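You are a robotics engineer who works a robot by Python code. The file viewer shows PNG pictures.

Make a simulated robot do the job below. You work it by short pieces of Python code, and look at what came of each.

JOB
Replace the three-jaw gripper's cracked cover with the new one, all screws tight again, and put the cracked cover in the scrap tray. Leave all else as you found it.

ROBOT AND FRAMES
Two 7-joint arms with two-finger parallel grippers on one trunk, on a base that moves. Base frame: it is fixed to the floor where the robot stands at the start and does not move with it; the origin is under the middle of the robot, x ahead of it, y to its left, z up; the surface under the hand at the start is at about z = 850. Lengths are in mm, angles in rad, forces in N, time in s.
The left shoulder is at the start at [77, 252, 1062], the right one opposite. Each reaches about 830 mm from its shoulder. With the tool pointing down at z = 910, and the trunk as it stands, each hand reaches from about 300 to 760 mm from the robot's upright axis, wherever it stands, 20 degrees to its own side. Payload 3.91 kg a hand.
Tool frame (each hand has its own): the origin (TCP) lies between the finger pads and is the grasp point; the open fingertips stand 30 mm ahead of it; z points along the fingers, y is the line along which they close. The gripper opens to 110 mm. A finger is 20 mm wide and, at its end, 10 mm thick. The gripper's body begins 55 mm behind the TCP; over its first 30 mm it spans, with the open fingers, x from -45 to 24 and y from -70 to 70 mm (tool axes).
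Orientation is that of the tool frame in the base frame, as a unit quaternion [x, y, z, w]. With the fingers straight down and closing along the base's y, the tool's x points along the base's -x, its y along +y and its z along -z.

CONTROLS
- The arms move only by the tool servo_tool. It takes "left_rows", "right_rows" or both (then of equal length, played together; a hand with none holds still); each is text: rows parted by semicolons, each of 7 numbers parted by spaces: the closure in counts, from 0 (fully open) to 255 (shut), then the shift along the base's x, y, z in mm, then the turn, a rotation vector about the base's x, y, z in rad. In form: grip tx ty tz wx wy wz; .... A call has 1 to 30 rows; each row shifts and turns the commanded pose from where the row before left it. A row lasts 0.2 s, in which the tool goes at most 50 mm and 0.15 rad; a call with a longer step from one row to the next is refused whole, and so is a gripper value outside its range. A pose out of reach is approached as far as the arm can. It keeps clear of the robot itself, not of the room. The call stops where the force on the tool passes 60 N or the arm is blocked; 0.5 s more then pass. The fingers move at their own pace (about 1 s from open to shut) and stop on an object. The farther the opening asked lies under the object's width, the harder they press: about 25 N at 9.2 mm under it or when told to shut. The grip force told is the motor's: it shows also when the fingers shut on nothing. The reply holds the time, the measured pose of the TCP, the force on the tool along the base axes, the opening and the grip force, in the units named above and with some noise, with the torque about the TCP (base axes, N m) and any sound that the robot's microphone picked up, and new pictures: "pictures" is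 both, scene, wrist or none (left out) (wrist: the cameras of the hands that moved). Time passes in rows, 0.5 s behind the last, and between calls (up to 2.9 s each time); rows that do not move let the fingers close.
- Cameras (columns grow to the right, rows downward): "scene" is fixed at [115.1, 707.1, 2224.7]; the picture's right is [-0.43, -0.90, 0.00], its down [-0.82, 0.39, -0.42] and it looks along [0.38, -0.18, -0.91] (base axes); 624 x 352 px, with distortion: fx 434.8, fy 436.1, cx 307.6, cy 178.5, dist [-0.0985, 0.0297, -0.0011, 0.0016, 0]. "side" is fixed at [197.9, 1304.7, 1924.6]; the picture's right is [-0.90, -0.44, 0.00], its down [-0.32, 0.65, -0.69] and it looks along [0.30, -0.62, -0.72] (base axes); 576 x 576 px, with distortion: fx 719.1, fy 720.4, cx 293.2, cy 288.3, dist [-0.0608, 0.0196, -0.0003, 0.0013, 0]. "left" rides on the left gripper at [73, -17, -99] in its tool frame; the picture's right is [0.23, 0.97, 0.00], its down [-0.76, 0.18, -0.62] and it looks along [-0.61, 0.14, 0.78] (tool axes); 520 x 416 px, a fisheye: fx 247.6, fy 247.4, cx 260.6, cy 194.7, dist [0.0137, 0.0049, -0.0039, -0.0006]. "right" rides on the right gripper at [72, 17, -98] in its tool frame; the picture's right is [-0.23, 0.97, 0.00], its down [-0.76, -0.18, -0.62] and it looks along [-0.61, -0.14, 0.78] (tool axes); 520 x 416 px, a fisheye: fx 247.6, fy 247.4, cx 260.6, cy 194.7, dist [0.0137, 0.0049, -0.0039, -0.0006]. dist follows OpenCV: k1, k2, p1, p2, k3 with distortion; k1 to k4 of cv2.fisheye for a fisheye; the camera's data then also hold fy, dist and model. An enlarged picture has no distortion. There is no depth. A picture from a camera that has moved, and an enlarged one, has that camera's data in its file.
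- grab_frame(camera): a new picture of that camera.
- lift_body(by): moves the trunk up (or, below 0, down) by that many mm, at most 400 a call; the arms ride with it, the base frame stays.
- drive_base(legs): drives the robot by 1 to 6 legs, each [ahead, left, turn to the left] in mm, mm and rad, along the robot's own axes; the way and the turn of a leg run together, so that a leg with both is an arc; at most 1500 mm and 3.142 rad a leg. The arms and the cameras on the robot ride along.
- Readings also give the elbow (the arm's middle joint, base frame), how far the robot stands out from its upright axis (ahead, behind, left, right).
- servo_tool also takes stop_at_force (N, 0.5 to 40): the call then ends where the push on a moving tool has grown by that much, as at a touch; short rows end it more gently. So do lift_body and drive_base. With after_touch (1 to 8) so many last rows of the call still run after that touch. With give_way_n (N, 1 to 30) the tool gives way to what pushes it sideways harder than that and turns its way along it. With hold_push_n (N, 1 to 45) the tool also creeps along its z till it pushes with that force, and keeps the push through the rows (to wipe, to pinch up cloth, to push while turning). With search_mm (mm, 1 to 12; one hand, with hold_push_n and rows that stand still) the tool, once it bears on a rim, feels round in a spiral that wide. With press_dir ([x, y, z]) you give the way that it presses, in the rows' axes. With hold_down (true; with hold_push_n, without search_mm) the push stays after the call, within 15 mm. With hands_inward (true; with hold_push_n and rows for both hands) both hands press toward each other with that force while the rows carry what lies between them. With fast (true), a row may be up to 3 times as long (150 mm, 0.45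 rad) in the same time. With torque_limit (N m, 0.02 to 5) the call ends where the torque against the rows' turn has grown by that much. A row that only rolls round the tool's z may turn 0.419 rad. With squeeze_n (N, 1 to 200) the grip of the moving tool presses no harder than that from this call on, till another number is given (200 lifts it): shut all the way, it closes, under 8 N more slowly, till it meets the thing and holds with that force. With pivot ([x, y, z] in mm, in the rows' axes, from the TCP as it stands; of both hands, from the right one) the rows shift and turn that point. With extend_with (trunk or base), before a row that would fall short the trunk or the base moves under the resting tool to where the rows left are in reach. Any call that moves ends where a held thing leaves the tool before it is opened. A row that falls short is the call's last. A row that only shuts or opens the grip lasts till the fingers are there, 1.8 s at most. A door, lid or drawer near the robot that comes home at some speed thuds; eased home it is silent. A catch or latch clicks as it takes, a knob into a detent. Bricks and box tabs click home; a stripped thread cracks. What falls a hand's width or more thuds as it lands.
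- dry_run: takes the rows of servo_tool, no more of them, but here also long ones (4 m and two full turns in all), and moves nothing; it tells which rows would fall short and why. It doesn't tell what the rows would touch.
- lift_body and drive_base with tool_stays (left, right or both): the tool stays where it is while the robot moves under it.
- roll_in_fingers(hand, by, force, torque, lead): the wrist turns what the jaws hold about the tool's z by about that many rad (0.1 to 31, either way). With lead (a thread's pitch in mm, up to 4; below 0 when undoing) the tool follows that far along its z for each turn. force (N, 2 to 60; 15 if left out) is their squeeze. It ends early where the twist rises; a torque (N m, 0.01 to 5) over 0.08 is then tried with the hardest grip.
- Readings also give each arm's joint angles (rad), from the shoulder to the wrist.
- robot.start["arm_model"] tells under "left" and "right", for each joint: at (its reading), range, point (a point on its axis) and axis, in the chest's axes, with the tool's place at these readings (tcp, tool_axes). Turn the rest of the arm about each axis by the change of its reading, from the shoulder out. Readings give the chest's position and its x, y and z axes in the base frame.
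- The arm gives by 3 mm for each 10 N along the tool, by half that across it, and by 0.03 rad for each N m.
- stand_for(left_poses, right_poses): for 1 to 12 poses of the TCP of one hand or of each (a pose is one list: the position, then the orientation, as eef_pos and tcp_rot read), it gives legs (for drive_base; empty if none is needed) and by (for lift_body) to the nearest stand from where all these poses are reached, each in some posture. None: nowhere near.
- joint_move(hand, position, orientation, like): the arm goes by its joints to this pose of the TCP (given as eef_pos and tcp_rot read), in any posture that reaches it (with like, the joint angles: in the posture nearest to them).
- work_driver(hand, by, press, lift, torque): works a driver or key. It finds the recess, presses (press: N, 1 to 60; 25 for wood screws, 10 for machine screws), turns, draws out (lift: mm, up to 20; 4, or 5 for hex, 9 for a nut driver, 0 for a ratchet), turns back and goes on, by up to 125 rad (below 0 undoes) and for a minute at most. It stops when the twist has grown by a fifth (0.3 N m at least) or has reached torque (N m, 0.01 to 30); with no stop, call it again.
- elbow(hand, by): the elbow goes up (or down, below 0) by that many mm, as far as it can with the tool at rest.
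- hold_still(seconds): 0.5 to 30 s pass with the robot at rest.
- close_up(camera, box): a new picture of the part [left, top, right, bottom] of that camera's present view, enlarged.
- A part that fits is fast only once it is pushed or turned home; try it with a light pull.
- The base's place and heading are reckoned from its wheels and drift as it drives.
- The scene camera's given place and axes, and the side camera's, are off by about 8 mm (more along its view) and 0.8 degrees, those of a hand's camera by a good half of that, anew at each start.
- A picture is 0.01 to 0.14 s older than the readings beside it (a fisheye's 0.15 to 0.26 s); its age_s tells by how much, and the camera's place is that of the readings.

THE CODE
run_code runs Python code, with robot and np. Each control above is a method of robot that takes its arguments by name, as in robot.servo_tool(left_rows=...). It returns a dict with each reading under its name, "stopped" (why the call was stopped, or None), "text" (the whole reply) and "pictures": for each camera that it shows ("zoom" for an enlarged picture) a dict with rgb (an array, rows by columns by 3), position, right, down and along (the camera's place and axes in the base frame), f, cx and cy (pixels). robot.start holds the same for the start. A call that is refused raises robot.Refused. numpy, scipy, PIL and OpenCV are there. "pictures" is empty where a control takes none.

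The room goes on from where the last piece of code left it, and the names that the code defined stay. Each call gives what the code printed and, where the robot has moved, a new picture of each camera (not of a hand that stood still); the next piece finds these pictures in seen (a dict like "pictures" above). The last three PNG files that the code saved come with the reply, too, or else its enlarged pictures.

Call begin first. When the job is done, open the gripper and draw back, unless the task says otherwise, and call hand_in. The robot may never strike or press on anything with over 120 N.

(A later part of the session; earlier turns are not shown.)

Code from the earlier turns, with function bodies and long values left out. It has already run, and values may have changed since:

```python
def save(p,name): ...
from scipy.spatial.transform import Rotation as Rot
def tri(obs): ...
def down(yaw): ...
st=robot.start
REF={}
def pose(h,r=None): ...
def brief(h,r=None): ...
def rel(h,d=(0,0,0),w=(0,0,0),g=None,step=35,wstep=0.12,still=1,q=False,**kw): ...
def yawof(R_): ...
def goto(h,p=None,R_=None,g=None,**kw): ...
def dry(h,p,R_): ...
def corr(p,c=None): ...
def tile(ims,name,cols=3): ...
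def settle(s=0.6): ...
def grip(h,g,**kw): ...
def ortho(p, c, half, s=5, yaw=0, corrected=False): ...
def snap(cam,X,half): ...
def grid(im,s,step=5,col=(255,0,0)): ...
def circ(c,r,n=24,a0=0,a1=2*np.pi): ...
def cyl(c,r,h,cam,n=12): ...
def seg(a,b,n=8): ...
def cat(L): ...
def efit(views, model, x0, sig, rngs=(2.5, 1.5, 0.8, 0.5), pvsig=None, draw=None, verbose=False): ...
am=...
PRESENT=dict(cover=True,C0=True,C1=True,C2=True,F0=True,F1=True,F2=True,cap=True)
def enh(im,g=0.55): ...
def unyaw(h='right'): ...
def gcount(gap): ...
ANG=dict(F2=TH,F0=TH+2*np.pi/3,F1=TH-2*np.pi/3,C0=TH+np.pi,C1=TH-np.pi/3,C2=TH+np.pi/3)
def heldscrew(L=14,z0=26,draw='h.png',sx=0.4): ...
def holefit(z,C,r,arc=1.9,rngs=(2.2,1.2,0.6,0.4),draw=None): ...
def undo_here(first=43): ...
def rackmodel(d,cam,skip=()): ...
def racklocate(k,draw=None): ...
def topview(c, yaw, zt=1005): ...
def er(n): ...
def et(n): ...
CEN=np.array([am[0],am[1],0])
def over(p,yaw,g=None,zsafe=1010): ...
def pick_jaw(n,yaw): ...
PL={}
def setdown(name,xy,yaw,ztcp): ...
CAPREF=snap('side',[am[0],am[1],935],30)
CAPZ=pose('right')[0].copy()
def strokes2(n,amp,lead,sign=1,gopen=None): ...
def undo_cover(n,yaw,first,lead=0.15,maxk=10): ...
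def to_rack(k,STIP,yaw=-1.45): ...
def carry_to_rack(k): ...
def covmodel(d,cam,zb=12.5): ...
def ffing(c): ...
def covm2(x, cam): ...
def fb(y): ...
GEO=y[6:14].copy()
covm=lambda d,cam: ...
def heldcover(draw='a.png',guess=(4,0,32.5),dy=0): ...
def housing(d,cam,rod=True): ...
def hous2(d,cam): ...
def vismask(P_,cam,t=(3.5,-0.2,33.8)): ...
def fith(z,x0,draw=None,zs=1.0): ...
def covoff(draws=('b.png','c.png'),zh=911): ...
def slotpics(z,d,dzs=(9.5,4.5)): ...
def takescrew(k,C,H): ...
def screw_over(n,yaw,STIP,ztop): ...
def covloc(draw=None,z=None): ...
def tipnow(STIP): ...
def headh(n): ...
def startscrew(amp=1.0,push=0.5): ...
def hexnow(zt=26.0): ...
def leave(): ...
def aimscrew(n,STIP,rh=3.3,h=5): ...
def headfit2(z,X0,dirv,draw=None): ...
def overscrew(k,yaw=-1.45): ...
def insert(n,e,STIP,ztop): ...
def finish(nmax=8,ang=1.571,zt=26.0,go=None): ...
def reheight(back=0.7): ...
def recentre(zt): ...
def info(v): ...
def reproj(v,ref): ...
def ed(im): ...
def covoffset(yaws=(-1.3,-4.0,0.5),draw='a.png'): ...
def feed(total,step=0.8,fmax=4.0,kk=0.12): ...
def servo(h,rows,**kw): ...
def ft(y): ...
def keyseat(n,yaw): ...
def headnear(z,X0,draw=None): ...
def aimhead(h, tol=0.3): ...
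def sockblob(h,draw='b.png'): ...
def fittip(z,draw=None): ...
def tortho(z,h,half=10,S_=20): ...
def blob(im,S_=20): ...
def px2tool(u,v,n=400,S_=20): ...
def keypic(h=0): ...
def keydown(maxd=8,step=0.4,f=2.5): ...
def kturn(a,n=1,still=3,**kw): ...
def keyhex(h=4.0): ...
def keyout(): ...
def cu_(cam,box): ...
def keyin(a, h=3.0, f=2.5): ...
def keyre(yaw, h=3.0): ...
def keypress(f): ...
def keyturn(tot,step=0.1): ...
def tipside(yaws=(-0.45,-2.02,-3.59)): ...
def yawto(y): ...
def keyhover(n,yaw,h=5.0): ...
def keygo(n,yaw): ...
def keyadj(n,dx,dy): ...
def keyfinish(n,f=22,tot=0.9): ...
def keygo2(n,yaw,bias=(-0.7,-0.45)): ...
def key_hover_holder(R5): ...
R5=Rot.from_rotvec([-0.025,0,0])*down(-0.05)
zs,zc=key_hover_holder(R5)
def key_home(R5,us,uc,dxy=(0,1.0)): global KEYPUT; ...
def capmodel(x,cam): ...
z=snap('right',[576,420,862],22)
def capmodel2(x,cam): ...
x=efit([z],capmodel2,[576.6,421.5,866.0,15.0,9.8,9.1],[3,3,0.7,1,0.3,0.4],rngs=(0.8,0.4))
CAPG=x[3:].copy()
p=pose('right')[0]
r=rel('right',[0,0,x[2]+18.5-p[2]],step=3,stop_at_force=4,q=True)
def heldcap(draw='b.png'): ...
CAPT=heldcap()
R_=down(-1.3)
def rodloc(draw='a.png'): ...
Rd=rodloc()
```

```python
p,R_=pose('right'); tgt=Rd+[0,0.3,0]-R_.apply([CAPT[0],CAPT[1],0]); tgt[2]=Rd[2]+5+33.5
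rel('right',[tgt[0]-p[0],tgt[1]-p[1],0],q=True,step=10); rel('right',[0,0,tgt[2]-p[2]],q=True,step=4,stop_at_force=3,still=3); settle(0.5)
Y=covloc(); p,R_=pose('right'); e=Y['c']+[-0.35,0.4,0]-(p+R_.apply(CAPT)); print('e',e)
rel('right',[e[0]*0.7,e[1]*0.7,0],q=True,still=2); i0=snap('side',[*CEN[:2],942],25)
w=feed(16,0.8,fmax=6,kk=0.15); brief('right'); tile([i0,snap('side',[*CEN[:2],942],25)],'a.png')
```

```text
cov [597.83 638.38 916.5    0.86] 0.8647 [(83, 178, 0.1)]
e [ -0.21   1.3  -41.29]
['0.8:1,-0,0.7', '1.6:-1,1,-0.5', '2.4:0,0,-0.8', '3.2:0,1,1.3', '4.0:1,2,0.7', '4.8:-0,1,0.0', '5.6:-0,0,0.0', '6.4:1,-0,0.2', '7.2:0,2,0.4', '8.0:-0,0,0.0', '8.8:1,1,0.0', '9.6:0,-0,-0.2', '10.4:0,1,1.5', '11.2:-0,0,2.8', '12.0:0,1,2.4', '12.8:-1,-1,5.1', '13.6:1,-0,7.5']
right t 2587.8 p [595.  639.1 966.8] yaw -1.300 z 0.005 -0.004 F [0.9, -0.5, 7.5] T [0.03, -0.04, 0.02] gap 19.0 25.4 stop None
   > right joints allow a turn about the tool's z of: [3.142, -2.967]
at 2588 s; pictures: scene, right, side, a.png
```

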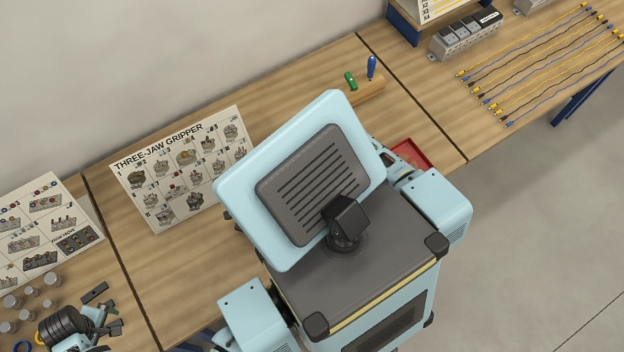

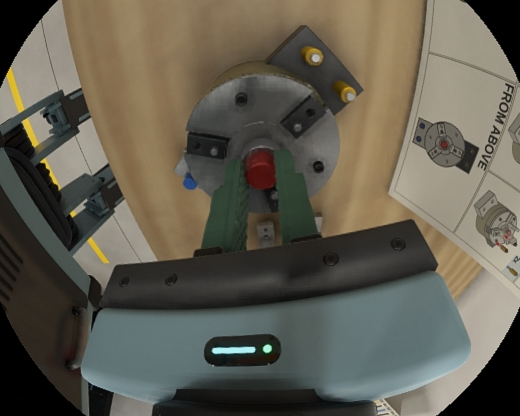

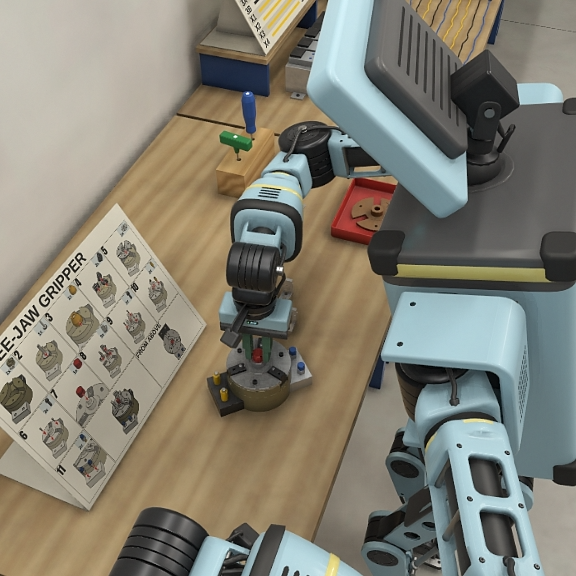

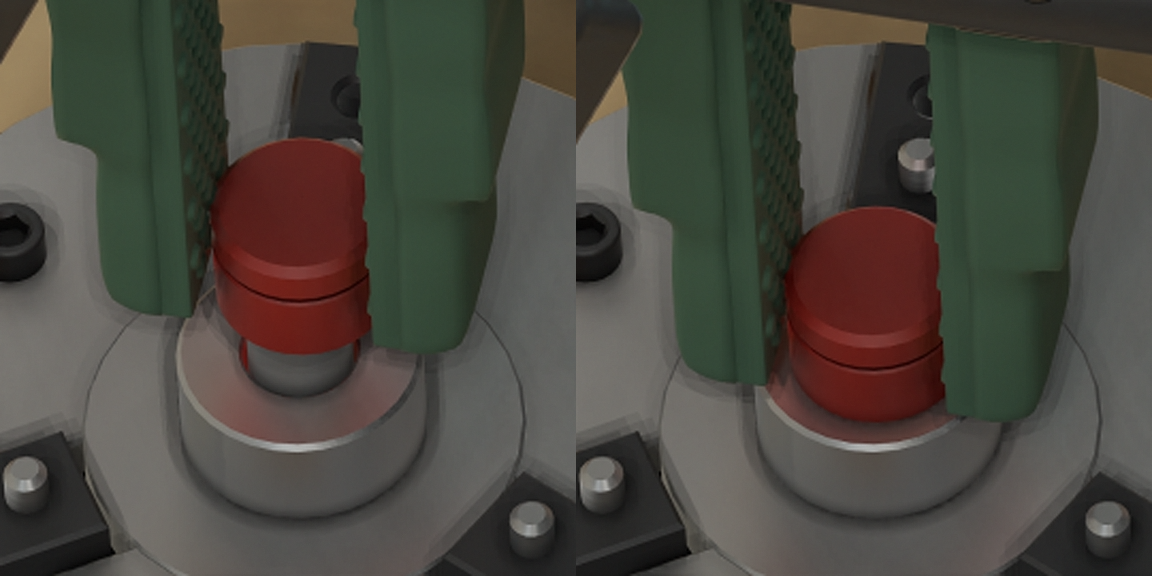

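```python
def heard(): return [l for l in st['text'].split('\n') if 'heard' in l or 'sound' in l]
for i in range(8):
    rel('right',[0,0,-0.8],still=3,q=True); print(pose('right')[0],st['right_wrist_force'],heard())
    if st['right_wrist_force'][2]>20: break
zs=snap('side',[*CEN[:2],942],25); tile([reproj(CAPREF,zs),zs],'a.png')
```

```text
!! heard: snap
[595.1 639.2 966.8] [0.1, -1.0, 9.8] ['heard: snap']
[595.1 639.2 966.8] [-0.1, -1.9, 9.0] []
[595.1 639.2 966.8] [0.3, -1.1, 11.8] []
[595.1 639.2 966.8] [-0.3, -1.8, 13.8] []
[595.1 639.2 966.8] [0.9, -1.6, 13.8] []
[595.1 639.2 966.8] [-0.5, -1.9, 16.6] []
[595.7 640.1 966.9] [0.4, -2.2, 17.5] []
[595.3 638.9 965.2] [0.4, -0.1, 16.9] []
at 2595 s; pictures: scene, side, a.png
```

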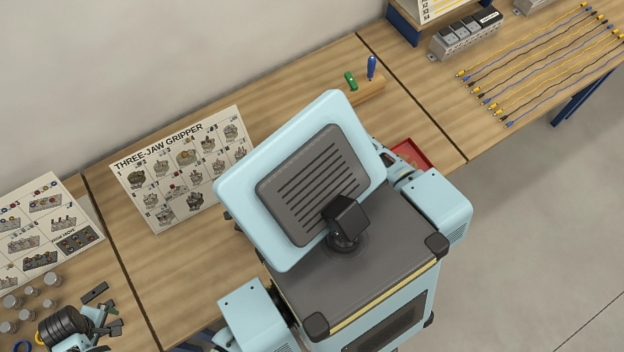

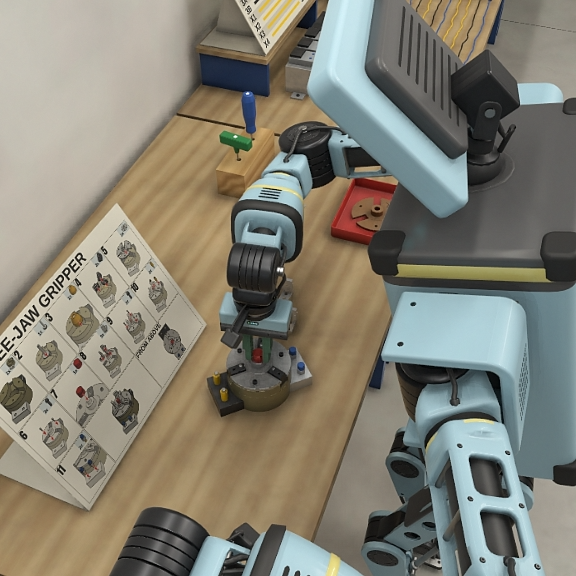

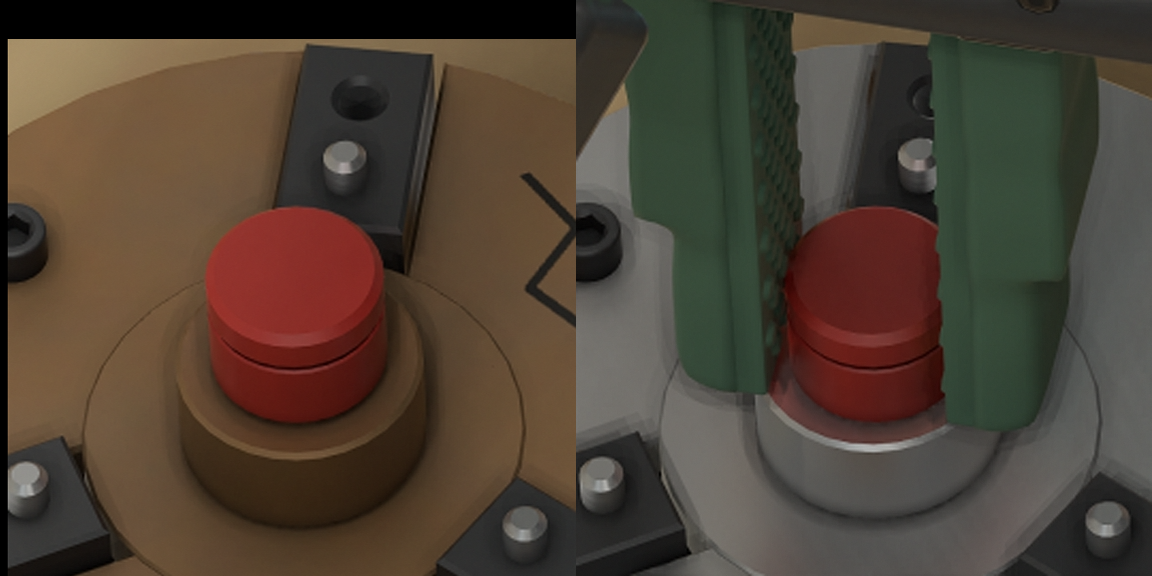

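```python
rel('right',[0,0,4],still=3,q=True,step=1.5)
for i in range(8):
    rel('right',[0,0,0.5],still=3,q=True); print(st['right_wrist_force'],heard())
    if st['right_wrist_force'][2]<-2.5: break
rel('right',[0,0,-0.9],still=2,q=True); grip('right',gcount(30)); settle(0.5); PRESENT['cap']=True
rel('right',[0,0,20],step=5,q=True,stop_at_force=4); 
over(PL['J2'][0],-1.45,g=gcount(32),zsafe=1005); zs=snap('side',[*CEN[:2],942],25); tile([reproj(CAPREF,zs),zs],'b.png')
goto('right',PL['J2'][0]+[0,0,48],-1.45,q=True,step=20); settle(0.6); brief('right')
z=snap('right',PL['J2'][0]+[0,5,-20],40); save(z,'c.png'); JV=[z]
save(grid(enh(ortho(z,[*PL['J2'][0][:2],860],30,12,yaw=-1.45+np.pi),0.7),12,5),'a.png')
```

```text
[0.6, -1.2, 6.4] []
[-0.2, -0.6, 7.1] []
[1.3, -0.4, 5.1] []
[-0.4, -1.0, 5.7] []
[0.5, -1.2, 4.4] []
[1.5, -0.2, 2.2] []
[0.6, -0.2, 3.1] []
[-0.6, 0.3, 0.0] []
right t 2611.5 p [668.8 502.5 932.9] yaw -1.452 z -0.004 -0.002 F [-0.3, -0.1, 0.5] T [-0.01, 0.02, -0.01] gap 32.1 0.1 stop None
at 2612 s; pictures: scene, right, side, b.png, c.png, a.png
```

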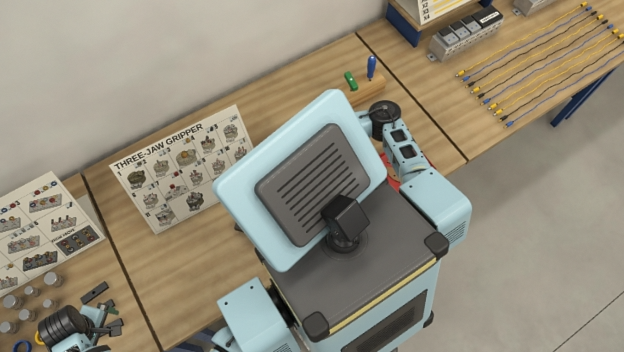

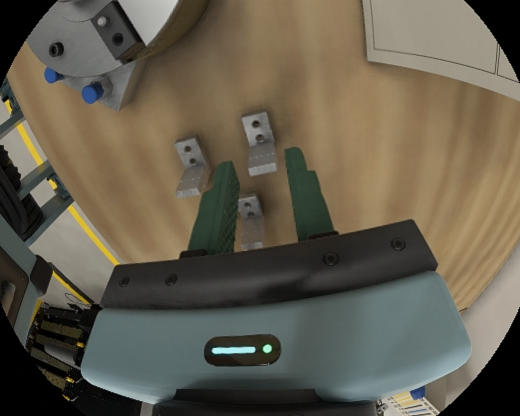

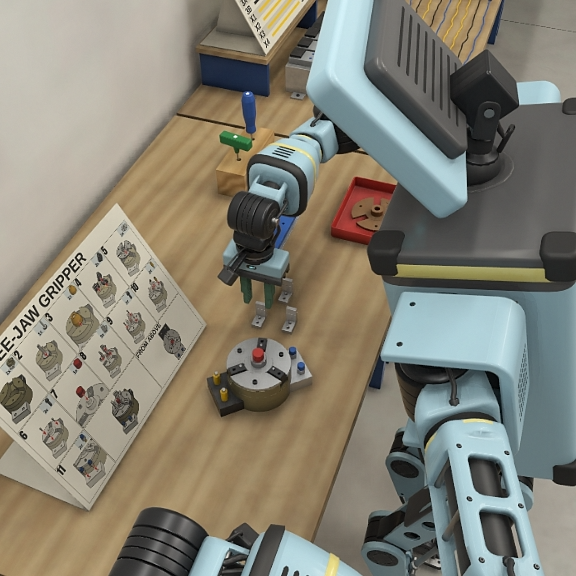

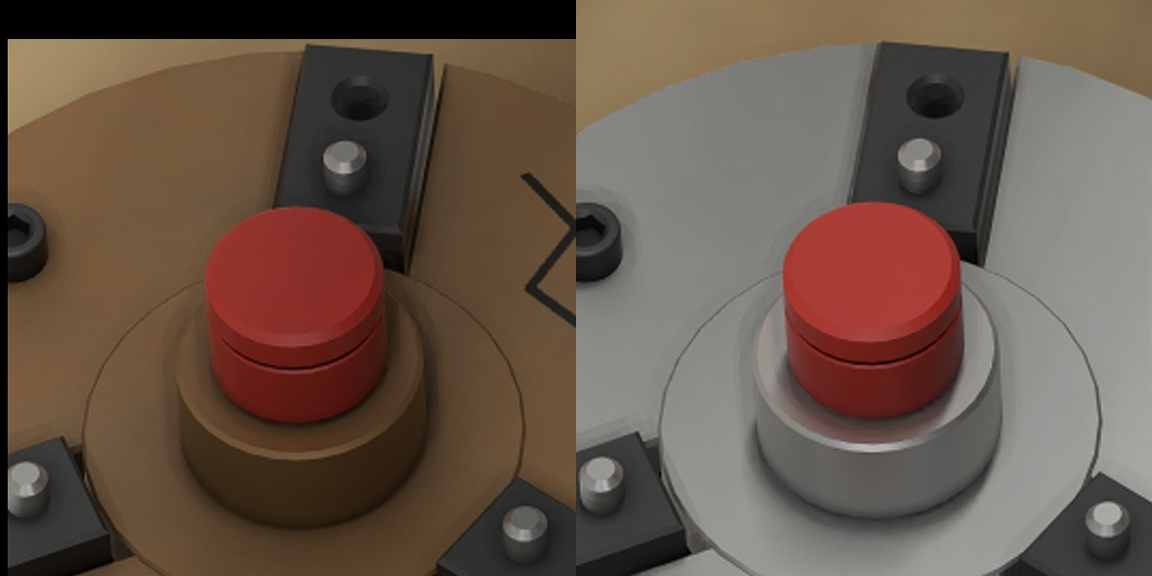

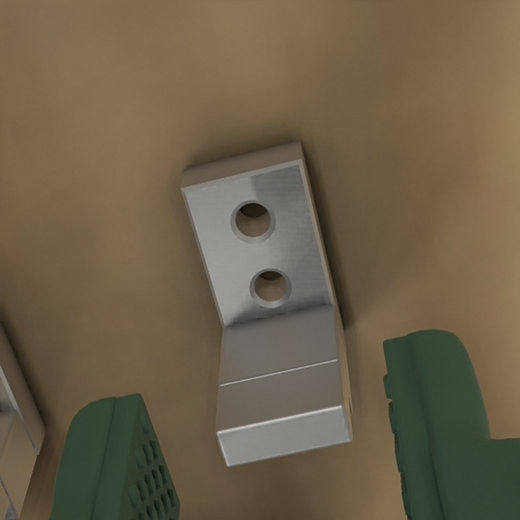

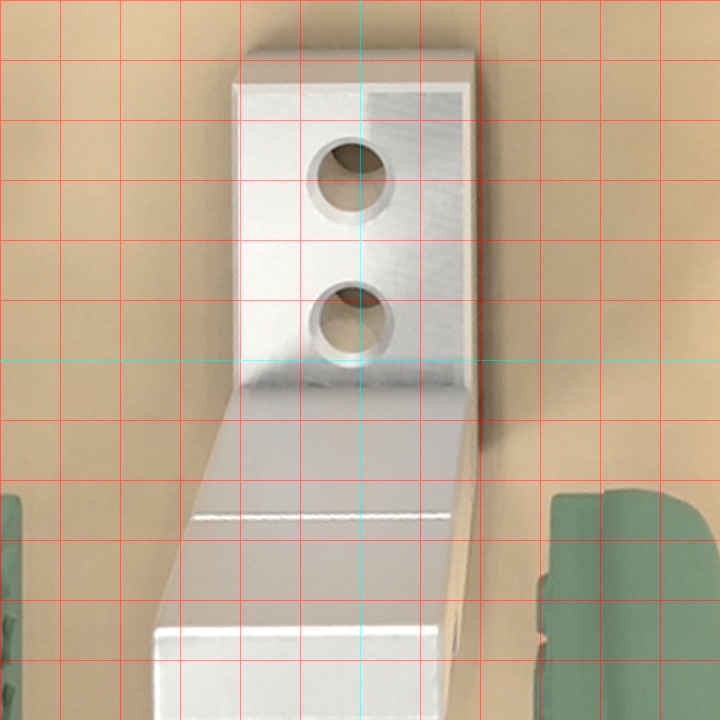

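```python
def jawm(d,cam=None):
    c=np.array(d[:3]); e1=np.array([np.cos(d[3]),np.sin(d[3]),0]); e2=np.array([-np.sin(d[3]),np.cos(d[3]),0])
    return cat([circ(c,3.55,16),circ(c+12*e1,3.65,16),circ(c-[0,0,0.7],2.78,12),circ(c+12*e1-[0,0,0.7],2.88,12),seg(c+19.4*e1-8*e2,c+19.4*e1+8*e2,8),seg(c+8*e1-9.4*e2,c+18*e1-9.4*e2,5),seg(c+8*e1+9.4*e2,c+18*e1+9.4*e2,5)])
def jawfit(z,x0,draw=None,zs=1.0,span=1.5):
    best=None
    for dx,dy_ in [(0,0),(span,0),(-span,0),(0,span),(0,-span)]:
        d=efit([z],jawm,np.array(x0)+[dx,dy_,0,0],[3,3,zs,0.05],rngs=(1.5,0.7,0.35))
        if best is None or efit.info[0][0]>best[0]: best=(efit.info[0][0],d)
    d=efit([z],jawm,np.r_[best[1][:2],x0[2],best[1][3]],[3,3,zs,0.05],rngs=(0.5,0.3),draw=draw); return d
def jaw_take(J,ready=False):
    P_=PL[J][0]; yaw=-1.45
    if not ready:
        over(P_,yaw,g=gcount(32),zsafe=1010); goto('right',[P_[0],P_[1],932],yaw,q=True,step=20); settle(0.6)
    o=down(yaw).apply([1,0,0]); z=snap('right',np.r_[P_[:2],862]+8*o,26); d=jawfit(z,[*(P_+3*o)[:2],860,yaw+np.pi],'a.png'); print('jaw',d,'%.3f'%(d[3]-np.pi),efit.info)
    assert efit.info[0][0]>45
    yaw=d[3]-np.pi; o=down(yaw).apply([1,0,0]); tg=d[:3]-3*o+[0,0,24.5]; p=pose('right')[0]
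    rel('right',[tg[0]-p[0],tg[1]-p[1],0],[0,0,yaw-unyaw()],q=True); r=rel('right',[0,0,tg[2]-p[2]],step=5,stop_at_force=4,q=True); assert not r['stopped']
    grip('right',255); settle(0.5); brief('right'); rel('right',[0,0,20],step=5,q=True); rel('right',[0,0,1022-pose('right')[0][2]],step=20,q=True); settle(0.5)
    return heldjaw()
def heldjaw(draw='a.png',t0=(3,0,24.5)):
    p,R_=pose('right'); c=p+R_.apply(t0); z=snap('right',c+R_.apply([8,0,0]),22); d=jawfit(z,[*c,yawof(R_)+np.pi],draw,span=0.8)
    t=R_.inv().apply(d[:3]-p); dy=d[3]-yawof(R_)-np.pi; print('jaw in tool',t,'%.4f'%dy,efit.info); return t,dy
def sliderfit(n,Y,draw='b.png'):
    b=ANG[n]-ANG['F2']+Y['th']; e1=np.array([np.cos(b),np.sin(b),0]); z=snap('right',Y['c']+40*e1+[0,0,6],20)
    def m(x,cam):
        e1=np.array([np.cos(x[2]),np.sin(x[2]),0]); e2=np.array([-e1[1],e1[0],0]); c=np.array([x[0],x[1],Y['c'][2]+5.6+x[3]])
        return cat([circ(c+12*e1,3.27,20),circ(c+[0,0,5.1],1.7,14),seg(c+20*e1-6*e2,c+20*e1+6*e2,6),seg(c+2*e1+7*e2,c+18*e1+7*e2,6),seg(c+2*e1-7*e2,c+18*e1-7*e2,6)])
    c0=Y['c']+33*e1+[-0.35,0.5,0]; x=efit([z],m,[c0[0],c0[1],b,0],[1.5,1.5,0.015,0.3],rngs=(1.2,0.7,0.35),draw=draw); print('dowel-cov',x[:2]-(Y['c']+33*e1)[:2],'dang %.4f'%(x[2]-b),efit.info); return x,x[:2]-Y['c'][:2]
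JT,JD=jaw_take('J2',True)
yw=ANG['F2']-np.pi; over(CEN+30*er('F2')+[0,0,1022],yw,zsafe=1022); settle(0.6); Y=covloc('c.png'); x,DOFF=sliderfit('F2',Y); brief('right')
```

```text
jaw [667.87 503.36 859.75   1.7 ] -1.443 [(67, 74, 0.03)]
right t 2615.7 p [668.4 499.6 883.8] yaw -1.445 z -0.003 -0.000 F [0.1, 0.3, 0.0] T [0.0, 0.0, -0.04] gap 19.9 25.4 stop None
jaw in tool [ 2.72  0.02 24.69] 0.0000 [(63, 74, 0.04)]
cov [596.57 636.91 916.24   0.88] 0.8777 [(66, 178, 0.13)]
dowel-cov [0.81 0.81] dang -0.0133 [(33, 52, 0.06)]
right t 2622.4 p [ 616.8  661.6 1021.3] yaw -2.286 z -0.001 -0.003 F [-0.5, 0.1, -0.9] T [0.01, 0.04, 0.0] gap 19.9 25.0 stop None
at 2622 s; pictures: scene, right, side, a.png, c.png, b.png
```

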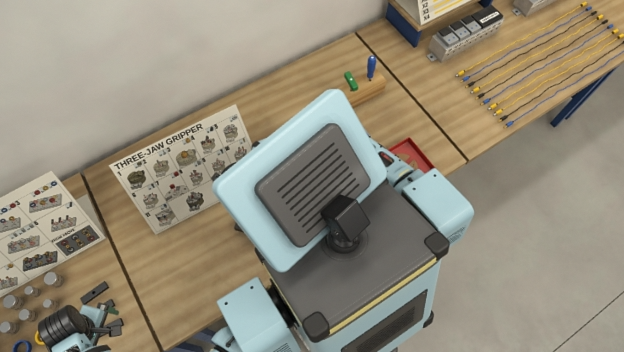

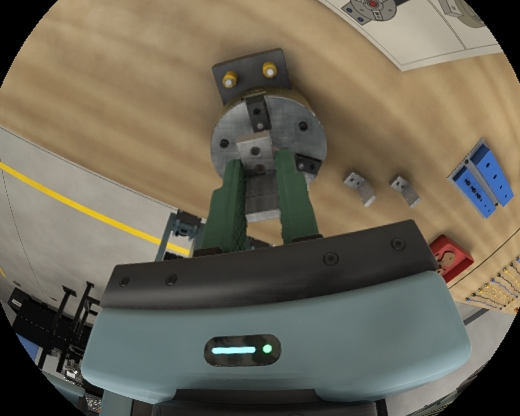

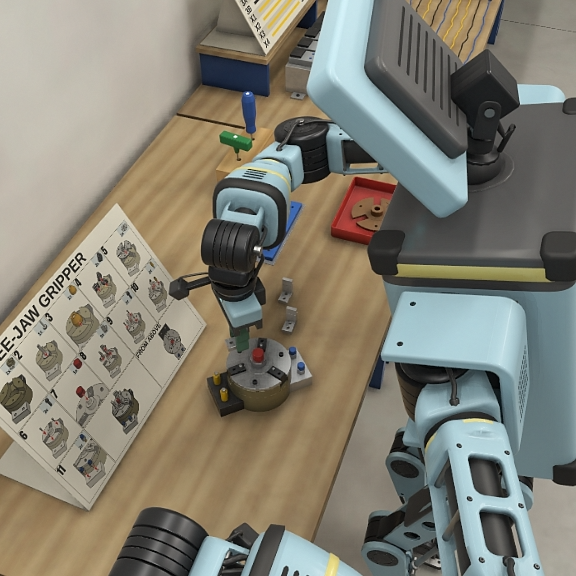

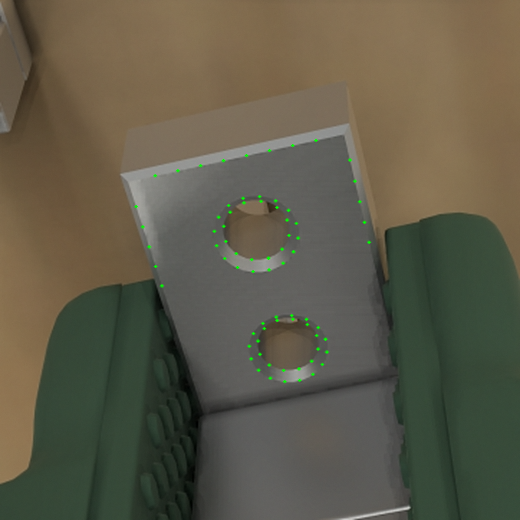

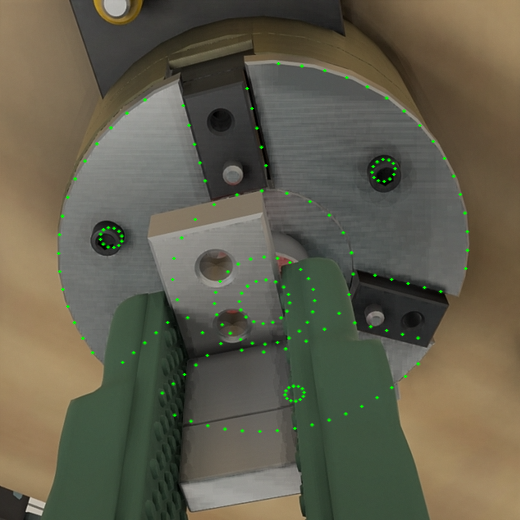

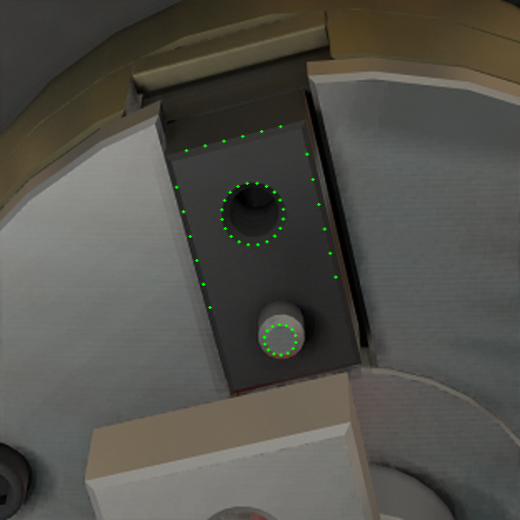

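```python
def jaw_place(n,x,Y,JT,JD):
    p,R_=pose('right'); ang=0.5*(x[2]+ANG[n]+0.003); dyaw=(ang-np.pi-JD-yawof(R_)+np.pi)%(2*np.pi)-np.pi
    R2=Rot.from_rotvec([0,0,dyaw])*R_; ztop=Y['c'][2]+5.6+10; e=np.r_[x[:2],ztop]-(p+R2.apply(JT)); print('e',e,'dyaw %.3f'%dyaw)
    rel('right',[e[0],e[1],0],[0,0,dyaw],q=True,still=2); r=rel('right',[0,0,e[2]+9],step=6,q=True,stop_at_force=3,still=3); assert not r['stopped']; settle(0.5)
    p,R_=pose('right'); c=p+R_.apply(JT); z=snap('right',c+R_.apply([12,0,8]),22)
    i0=grid(enh(ortho(z,np.r_[(c+R_.apply([14,0,0]))[:2],ztop-10],14,15,yaw=yawof(R_)+np.pi),0.6),15,2)
    w=feed(14,0.8,fmax=5,kk=0.15); brief('right'); p,R_=pose('right'); c=p+R_.apply(JT); print('jaw top - expected',c[2]-ztop,'went',w)
    z=snap('right',c+R_.apply([8,0,0]),22); tile([i0,enh(z['rgb'],0.8),snap('side',c,30)],'a.png')
    return c[2]-ztop,w
dz,w=jaw_place('F2',x,Y,JT,JD)
```

```text
e [ -0.1   -0.47 -64.76] dyaw 0.005
['0.8:-1,-1,0.4', '1.6:-1,-0,-0.3', '2.4:0,-0,-0.6', '3.2:0,0,-0.4', '4.0:-1,-0,-0.6', '4.8:-0,-0,-1.6', '5.6:0,-0,0.2', '6.4:1,-0,-0.4', '7.2:1,-1,-0.2', '8.0:0,0,-0.5', '8.8:3,-1,1.8', '9.6:1,-1,2.9', '10.4:1,-3,5.8']
right t 2635.7 p [616.2 662.4 957. ] yaw -2.286 z -0.001 -0.003 F [0.8, -2.7, 5.8] T [-0.01, -0.01, 0.0] gap 19.9 24.6 stop None
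   > right joints allow a turn about the tool's z of: [2.269, -3.84]
jaw top - expected 0.45749242457497985 went 10.4
at 2636 s; pictures: scene, right, side, a.png
```

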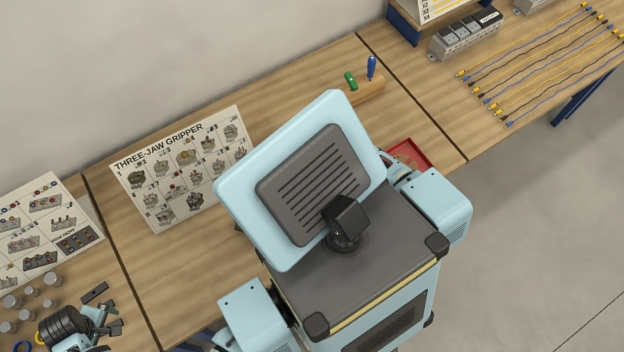

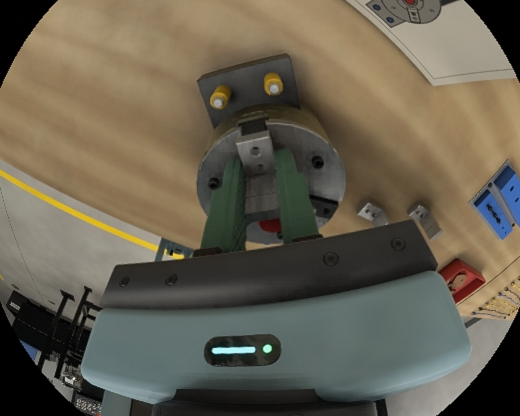

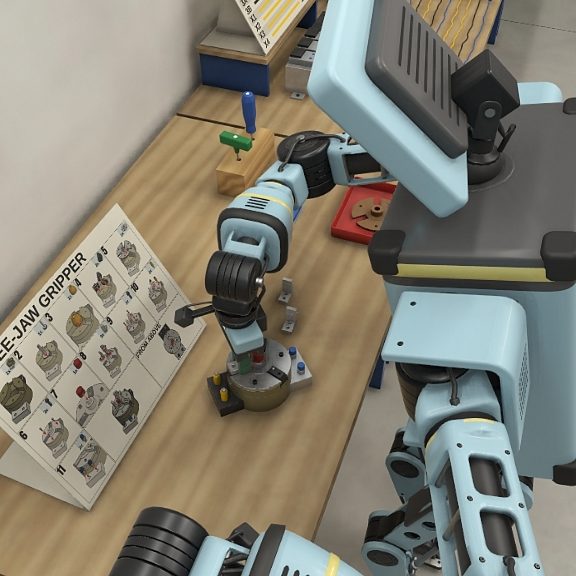

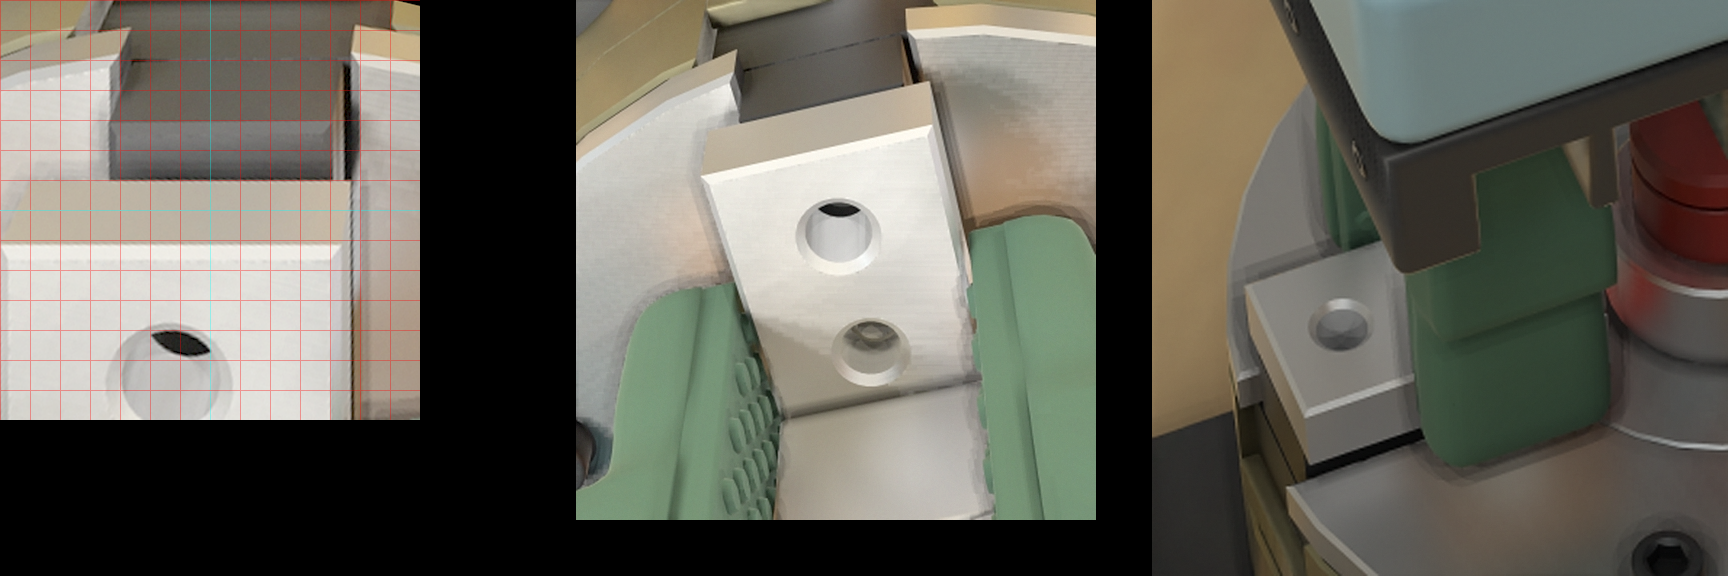

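```python
def jaw_release(n):
    for i in range(3):
        settle(0.6); F=np.array(st['right_mean force'] if 'right_mean force' in st and st['right_mean force'] else st['right_wrist_force']); 
        if np.hypot(*F[:2])<1.0: break
        rel('right',[F[0]*0.17,F[1]*0.17,0],q=True,still=2)
    z0=pose('right')[0][2]; rel('right',[0,0,-1.5],q=True,still=3); print('press',st['right_wrist_force'],pose('right')[0][2]-z0,heard())
    rel('right',[0,0,st['right_wrist_force'][2]*0.33-0.3],q=True,still=3); print(st['right_wrist_force'])
    grip('right',gcount(27)); settle(0.5); r=rel('right',[0,0,45],step=5,stop_at_force=4,q=True); assert not r['stopped']; rel('right',[0,0,1022-pose('right')[0][2]],q=True)
jaw_release('F2')
JT,JD=jaw_take('J0')
yw=ANG['F0']-np.pi; over(CEN+30*er('F0')+[0,0,1022],yw,zsafe=1022); settle(0.6); Y=covloc('c.png'); x,DOFF=sliderfit('F0',Y); brief('right')
```

```text
press [-1.6, -1.2, 8.4] 0.0 []
[-0.7, 0.5, 4.4]
jaw [608.45 487.97 860.07   1.69] -1.453 [(59, 74, 0.03)]
right t 2653.3 p [609.3 487.4 883.6] yaw -1.458 z -0.007 -0.005 F [0.7, -0.2, 0.0] T [0.0, 0.0, -0.01] gap 19.9 25.3 stop None
jaw in tool [ 1.54 -0.07 24.18] 0.0019 [(57, 74, 0.03)]
cov [594.2  638.64 919.68   0.86] 0.8624 [(63, 178, 0.14)]
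dowel-cov [-0.39  0.03] dang -0.0095 [(32, 52, 0.08)]
right t 2660.1 p [ 565.2  647.  1021. ] yaw -0.192 z -0.007 -0.005 F [0.0, -0.7, -0.1] T [0.03, -0.01, 0.02] gap 19.9 25.4 stop None
at 2660 s; pictures: scene, right, side, a.png, c.png, b.png
```

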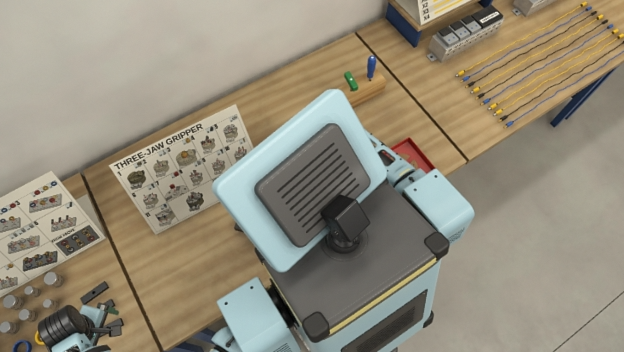

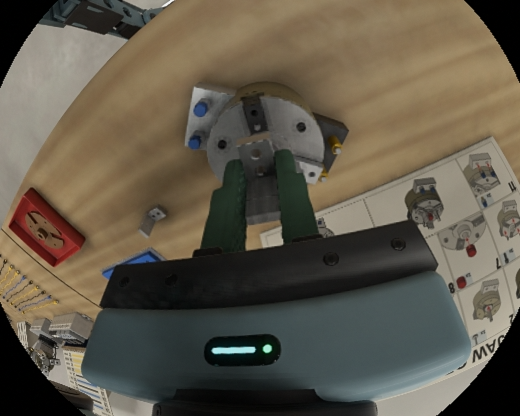

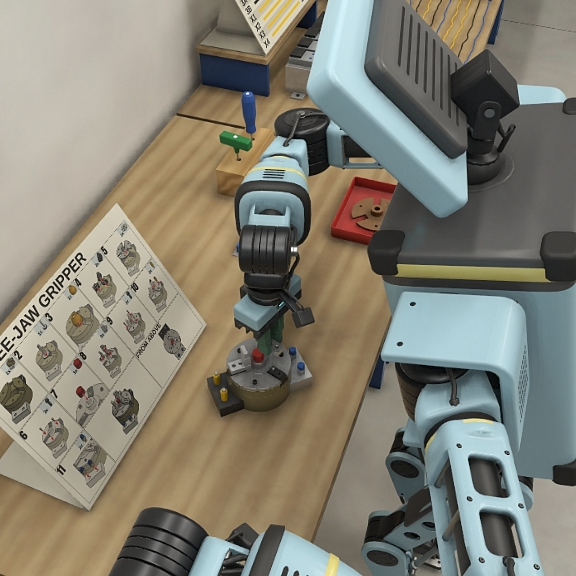

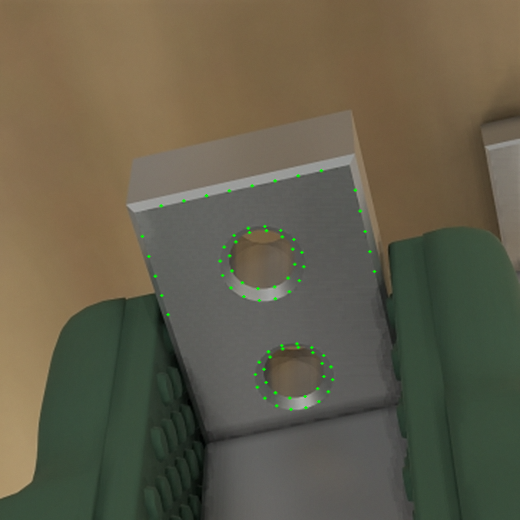

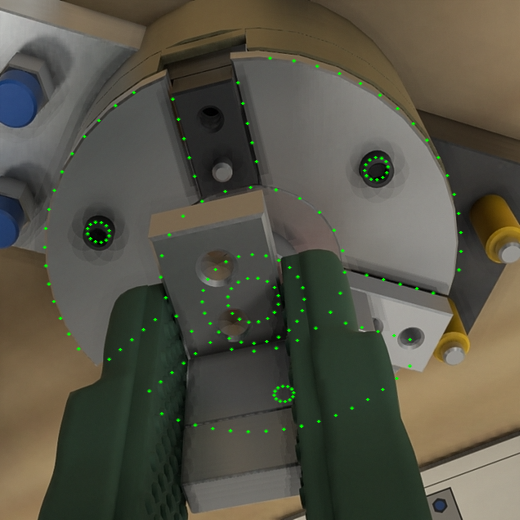

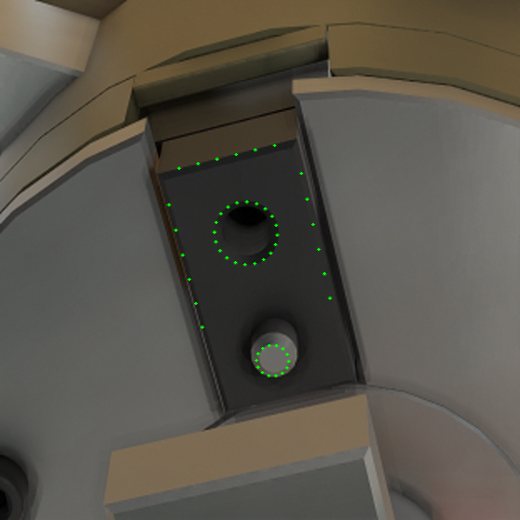

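```python
def covloc(draw=None,z=None):
    z=z or snap('right',[*CEN[:2],920],66); keep=None
    def m(d,cam):
        c=np.array(d[:3]); L=[]
        for k in range(3):
            b=d[3]+k*2*np.pi/3; e1=np.array([np.cos(b),np.sin(b),0]); e2=np.array([-np.sin(b),np.cos(b),0])
            L+=[circ(c,GEO[0],24,b+0.25,b+2*np.pi/3-0.25),cyl(c-43*e1+[-0.35,0.5,5.0],am[16],am[17],cam,8)]
        L+=[circ(c+[0,0,GEO[2]],GEO[1],24)]
        return cat(L)
    best=None
    for dx,dy_ in [(0,0),(1.5,0),(-1.5,0),(0,1.5),(0,-1.5)]:
        d=efit([z],m,[596.8+dx,637.9+dy_,916.4,0.859],[3,3,0.4,0.005],rngs=(1.8,1,0.5))
        if best is None or efit.info[0][0]>best[0]: best=(efit.info[0][0],d)
    d=efit([z],m,np.r_[best[1][:2],916.4,best[1][3]],[3,3,0.6,0.005],rngs=(0.6,0.4),draw=draw); print('cov',d,'%.4f'%d[3],efit.info); covloc.z=z
    Y={}
    for n in ANG:
        b=ANG[n]-ANG['F2']+d[3]; Y[n]=d[:3]+(43 if n[0]=='C' else 45)*np.array([np.cos(b),np.sin(b),0])
    Y['c']=d[:3]; Y['th']=d[3]; return Y
Y=covloc('c.png'); x,DOFF=sliderfit('F0',Y)
dz,w=jaw_place('F0',x,Y,JT,JD)
```

```text
cov [594.6  638.16 917.07   0.86] 0.8618 [(84, 144, 0.09)]
dowel-cov [ 0.18 -0.19] dang 0.0123 [(23, 52, 0.09)]
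e [ -1.18  -3.03 -64.16] dyaw 0.009
['0.8:0,-1,-0.5', '1.6:-1,0,-1.0', '2.4:0,0,-0.9', '3.2:-1,-0,0.3', '4.0:0,-0,-0.9', '4.8:-1,1,-0.7', '5.6:1,-0,-0.8', '6.4:1,-0,-0.4', '7.2:-0,-0,0.1', '8.0:-1,-1,-0.4', '8.8:0,0,-0.3', '9.6:1,0,1.0', '10.4:-0,-1,1.6', '11.2:0,-1,5.0', '12.0:-0,-1,7.3']
right t 2674.8 p [565.9 644.7 956.2] yaw -0.184 z -0.006 -0.003 F [-0.3, -0.9, 7.3] T [0.01, -0.11, 0.01] gap 19.9 25.7 stop None
   > right joints allow a turn about the tool's z of: [4.189, -1.92]
jaw top - expected -0.6407788145246514 went 12.000000000000002
at 2675 s; pictures: scene, right, side, c.png, b.png, a.png
```

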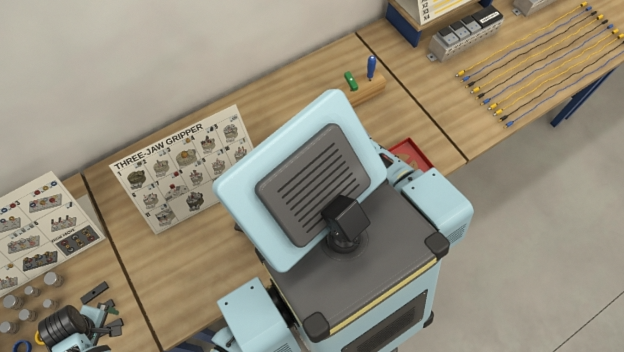

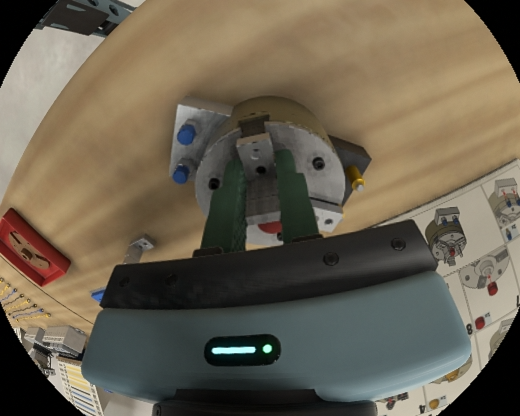

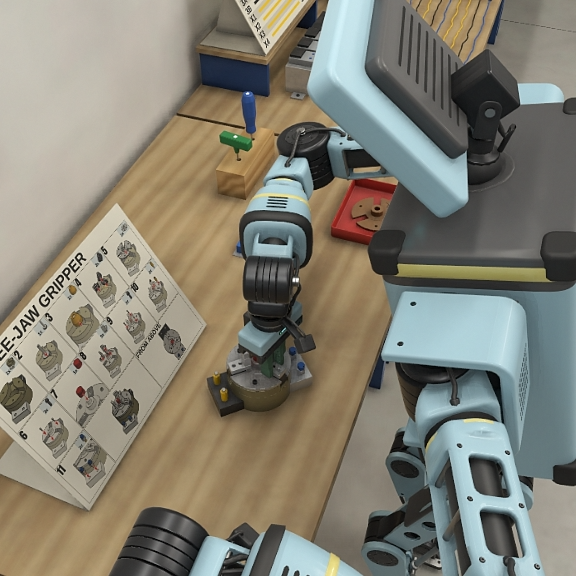

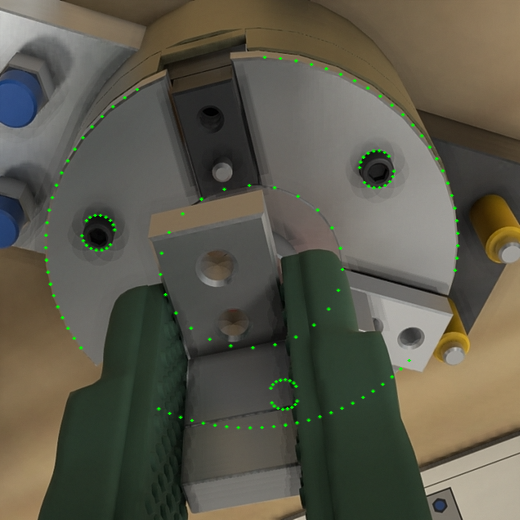

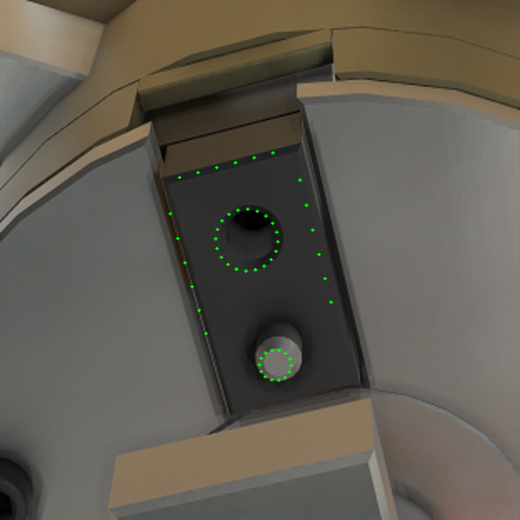

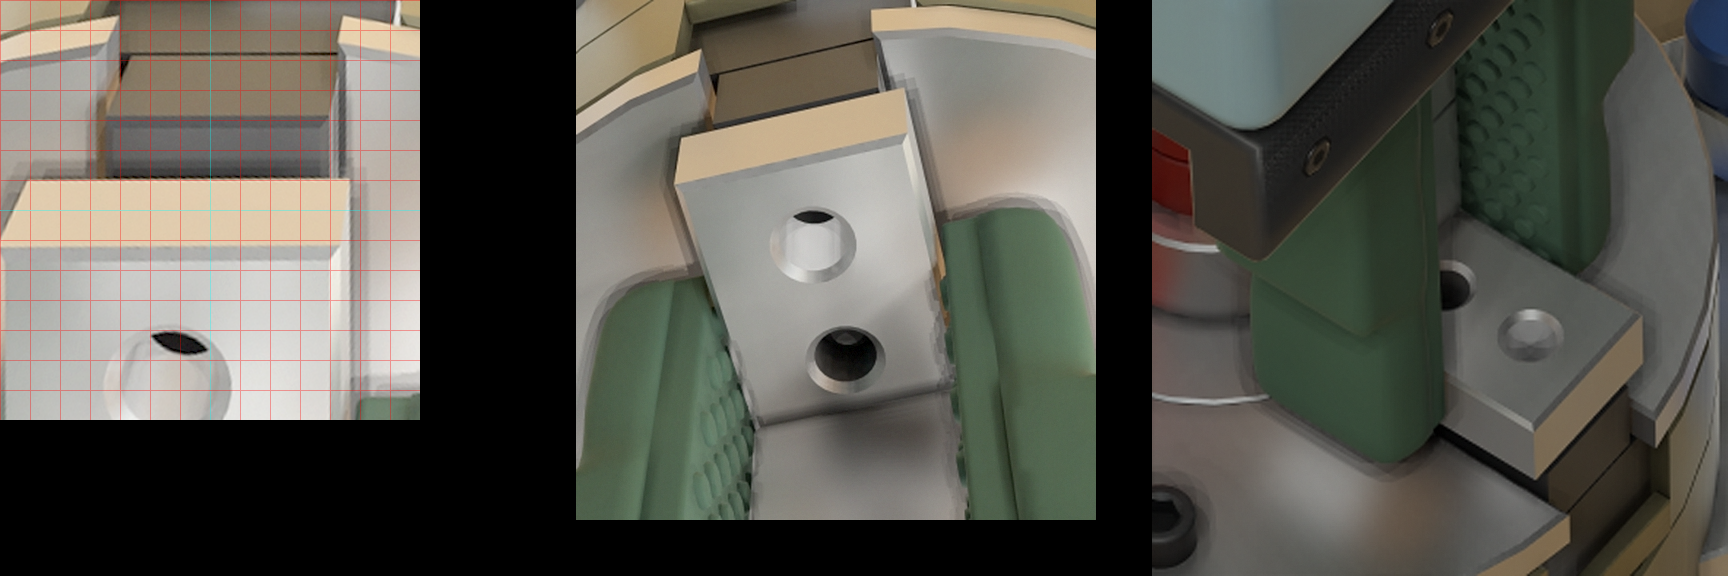

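```python
jaw_release('F0')
yw=ANG['F1']-np.pi; over(CEN+30*er('F1')+[0,0,1022],yw,zsafe=1022); settle(0.5); brief('right'); print(unyaw(),yw,st['right_joint angles'])
rel('right',[0,0,0],still=1); dry('right',CEN+30*er('F1')+[0,0,955],yw)
Y=covloc('c.png'); x,DOFF=sliderfit('F1',Y)
```

```text
press [0.5, -1.0, 9.9] 0.0 []
[0.6, -0.5, 2.8]
right t 2688.5 p [ 606.3  610.6 1020.2] yaw 1.899 z -0.003 0.007 F [-0.4, -0.1, 0.2] T [0.0, 0.01, -0.02] gap 26.7 0.2 stop None
-4.384183539460976 -4.381422707667509 [1.452, 0.021, -1.23, 1.812, -1.909, 1.958, 3.007]
right t 2689.0 p [ 606.3  610.6 1020.2] yaw 1.902 z 0.001 0.004 F [0.1, -0.7, -0.6] T [-0.04, 0.0, -0.02] gap 26.7 0.0 stop None
   > right joints allow a turn about the tool's z of: [0.0, -5.934]
every row is in reach
cov [597.02 638.18 915.5    0.87] 0.8660 [(90, 144, 0.1)]
dowel-cov [-0.59  0.32] dang -0.0002 [(41, 52, 0.06)]
at 2689 s; pictures: scene, right, side, c.png, b.png
```

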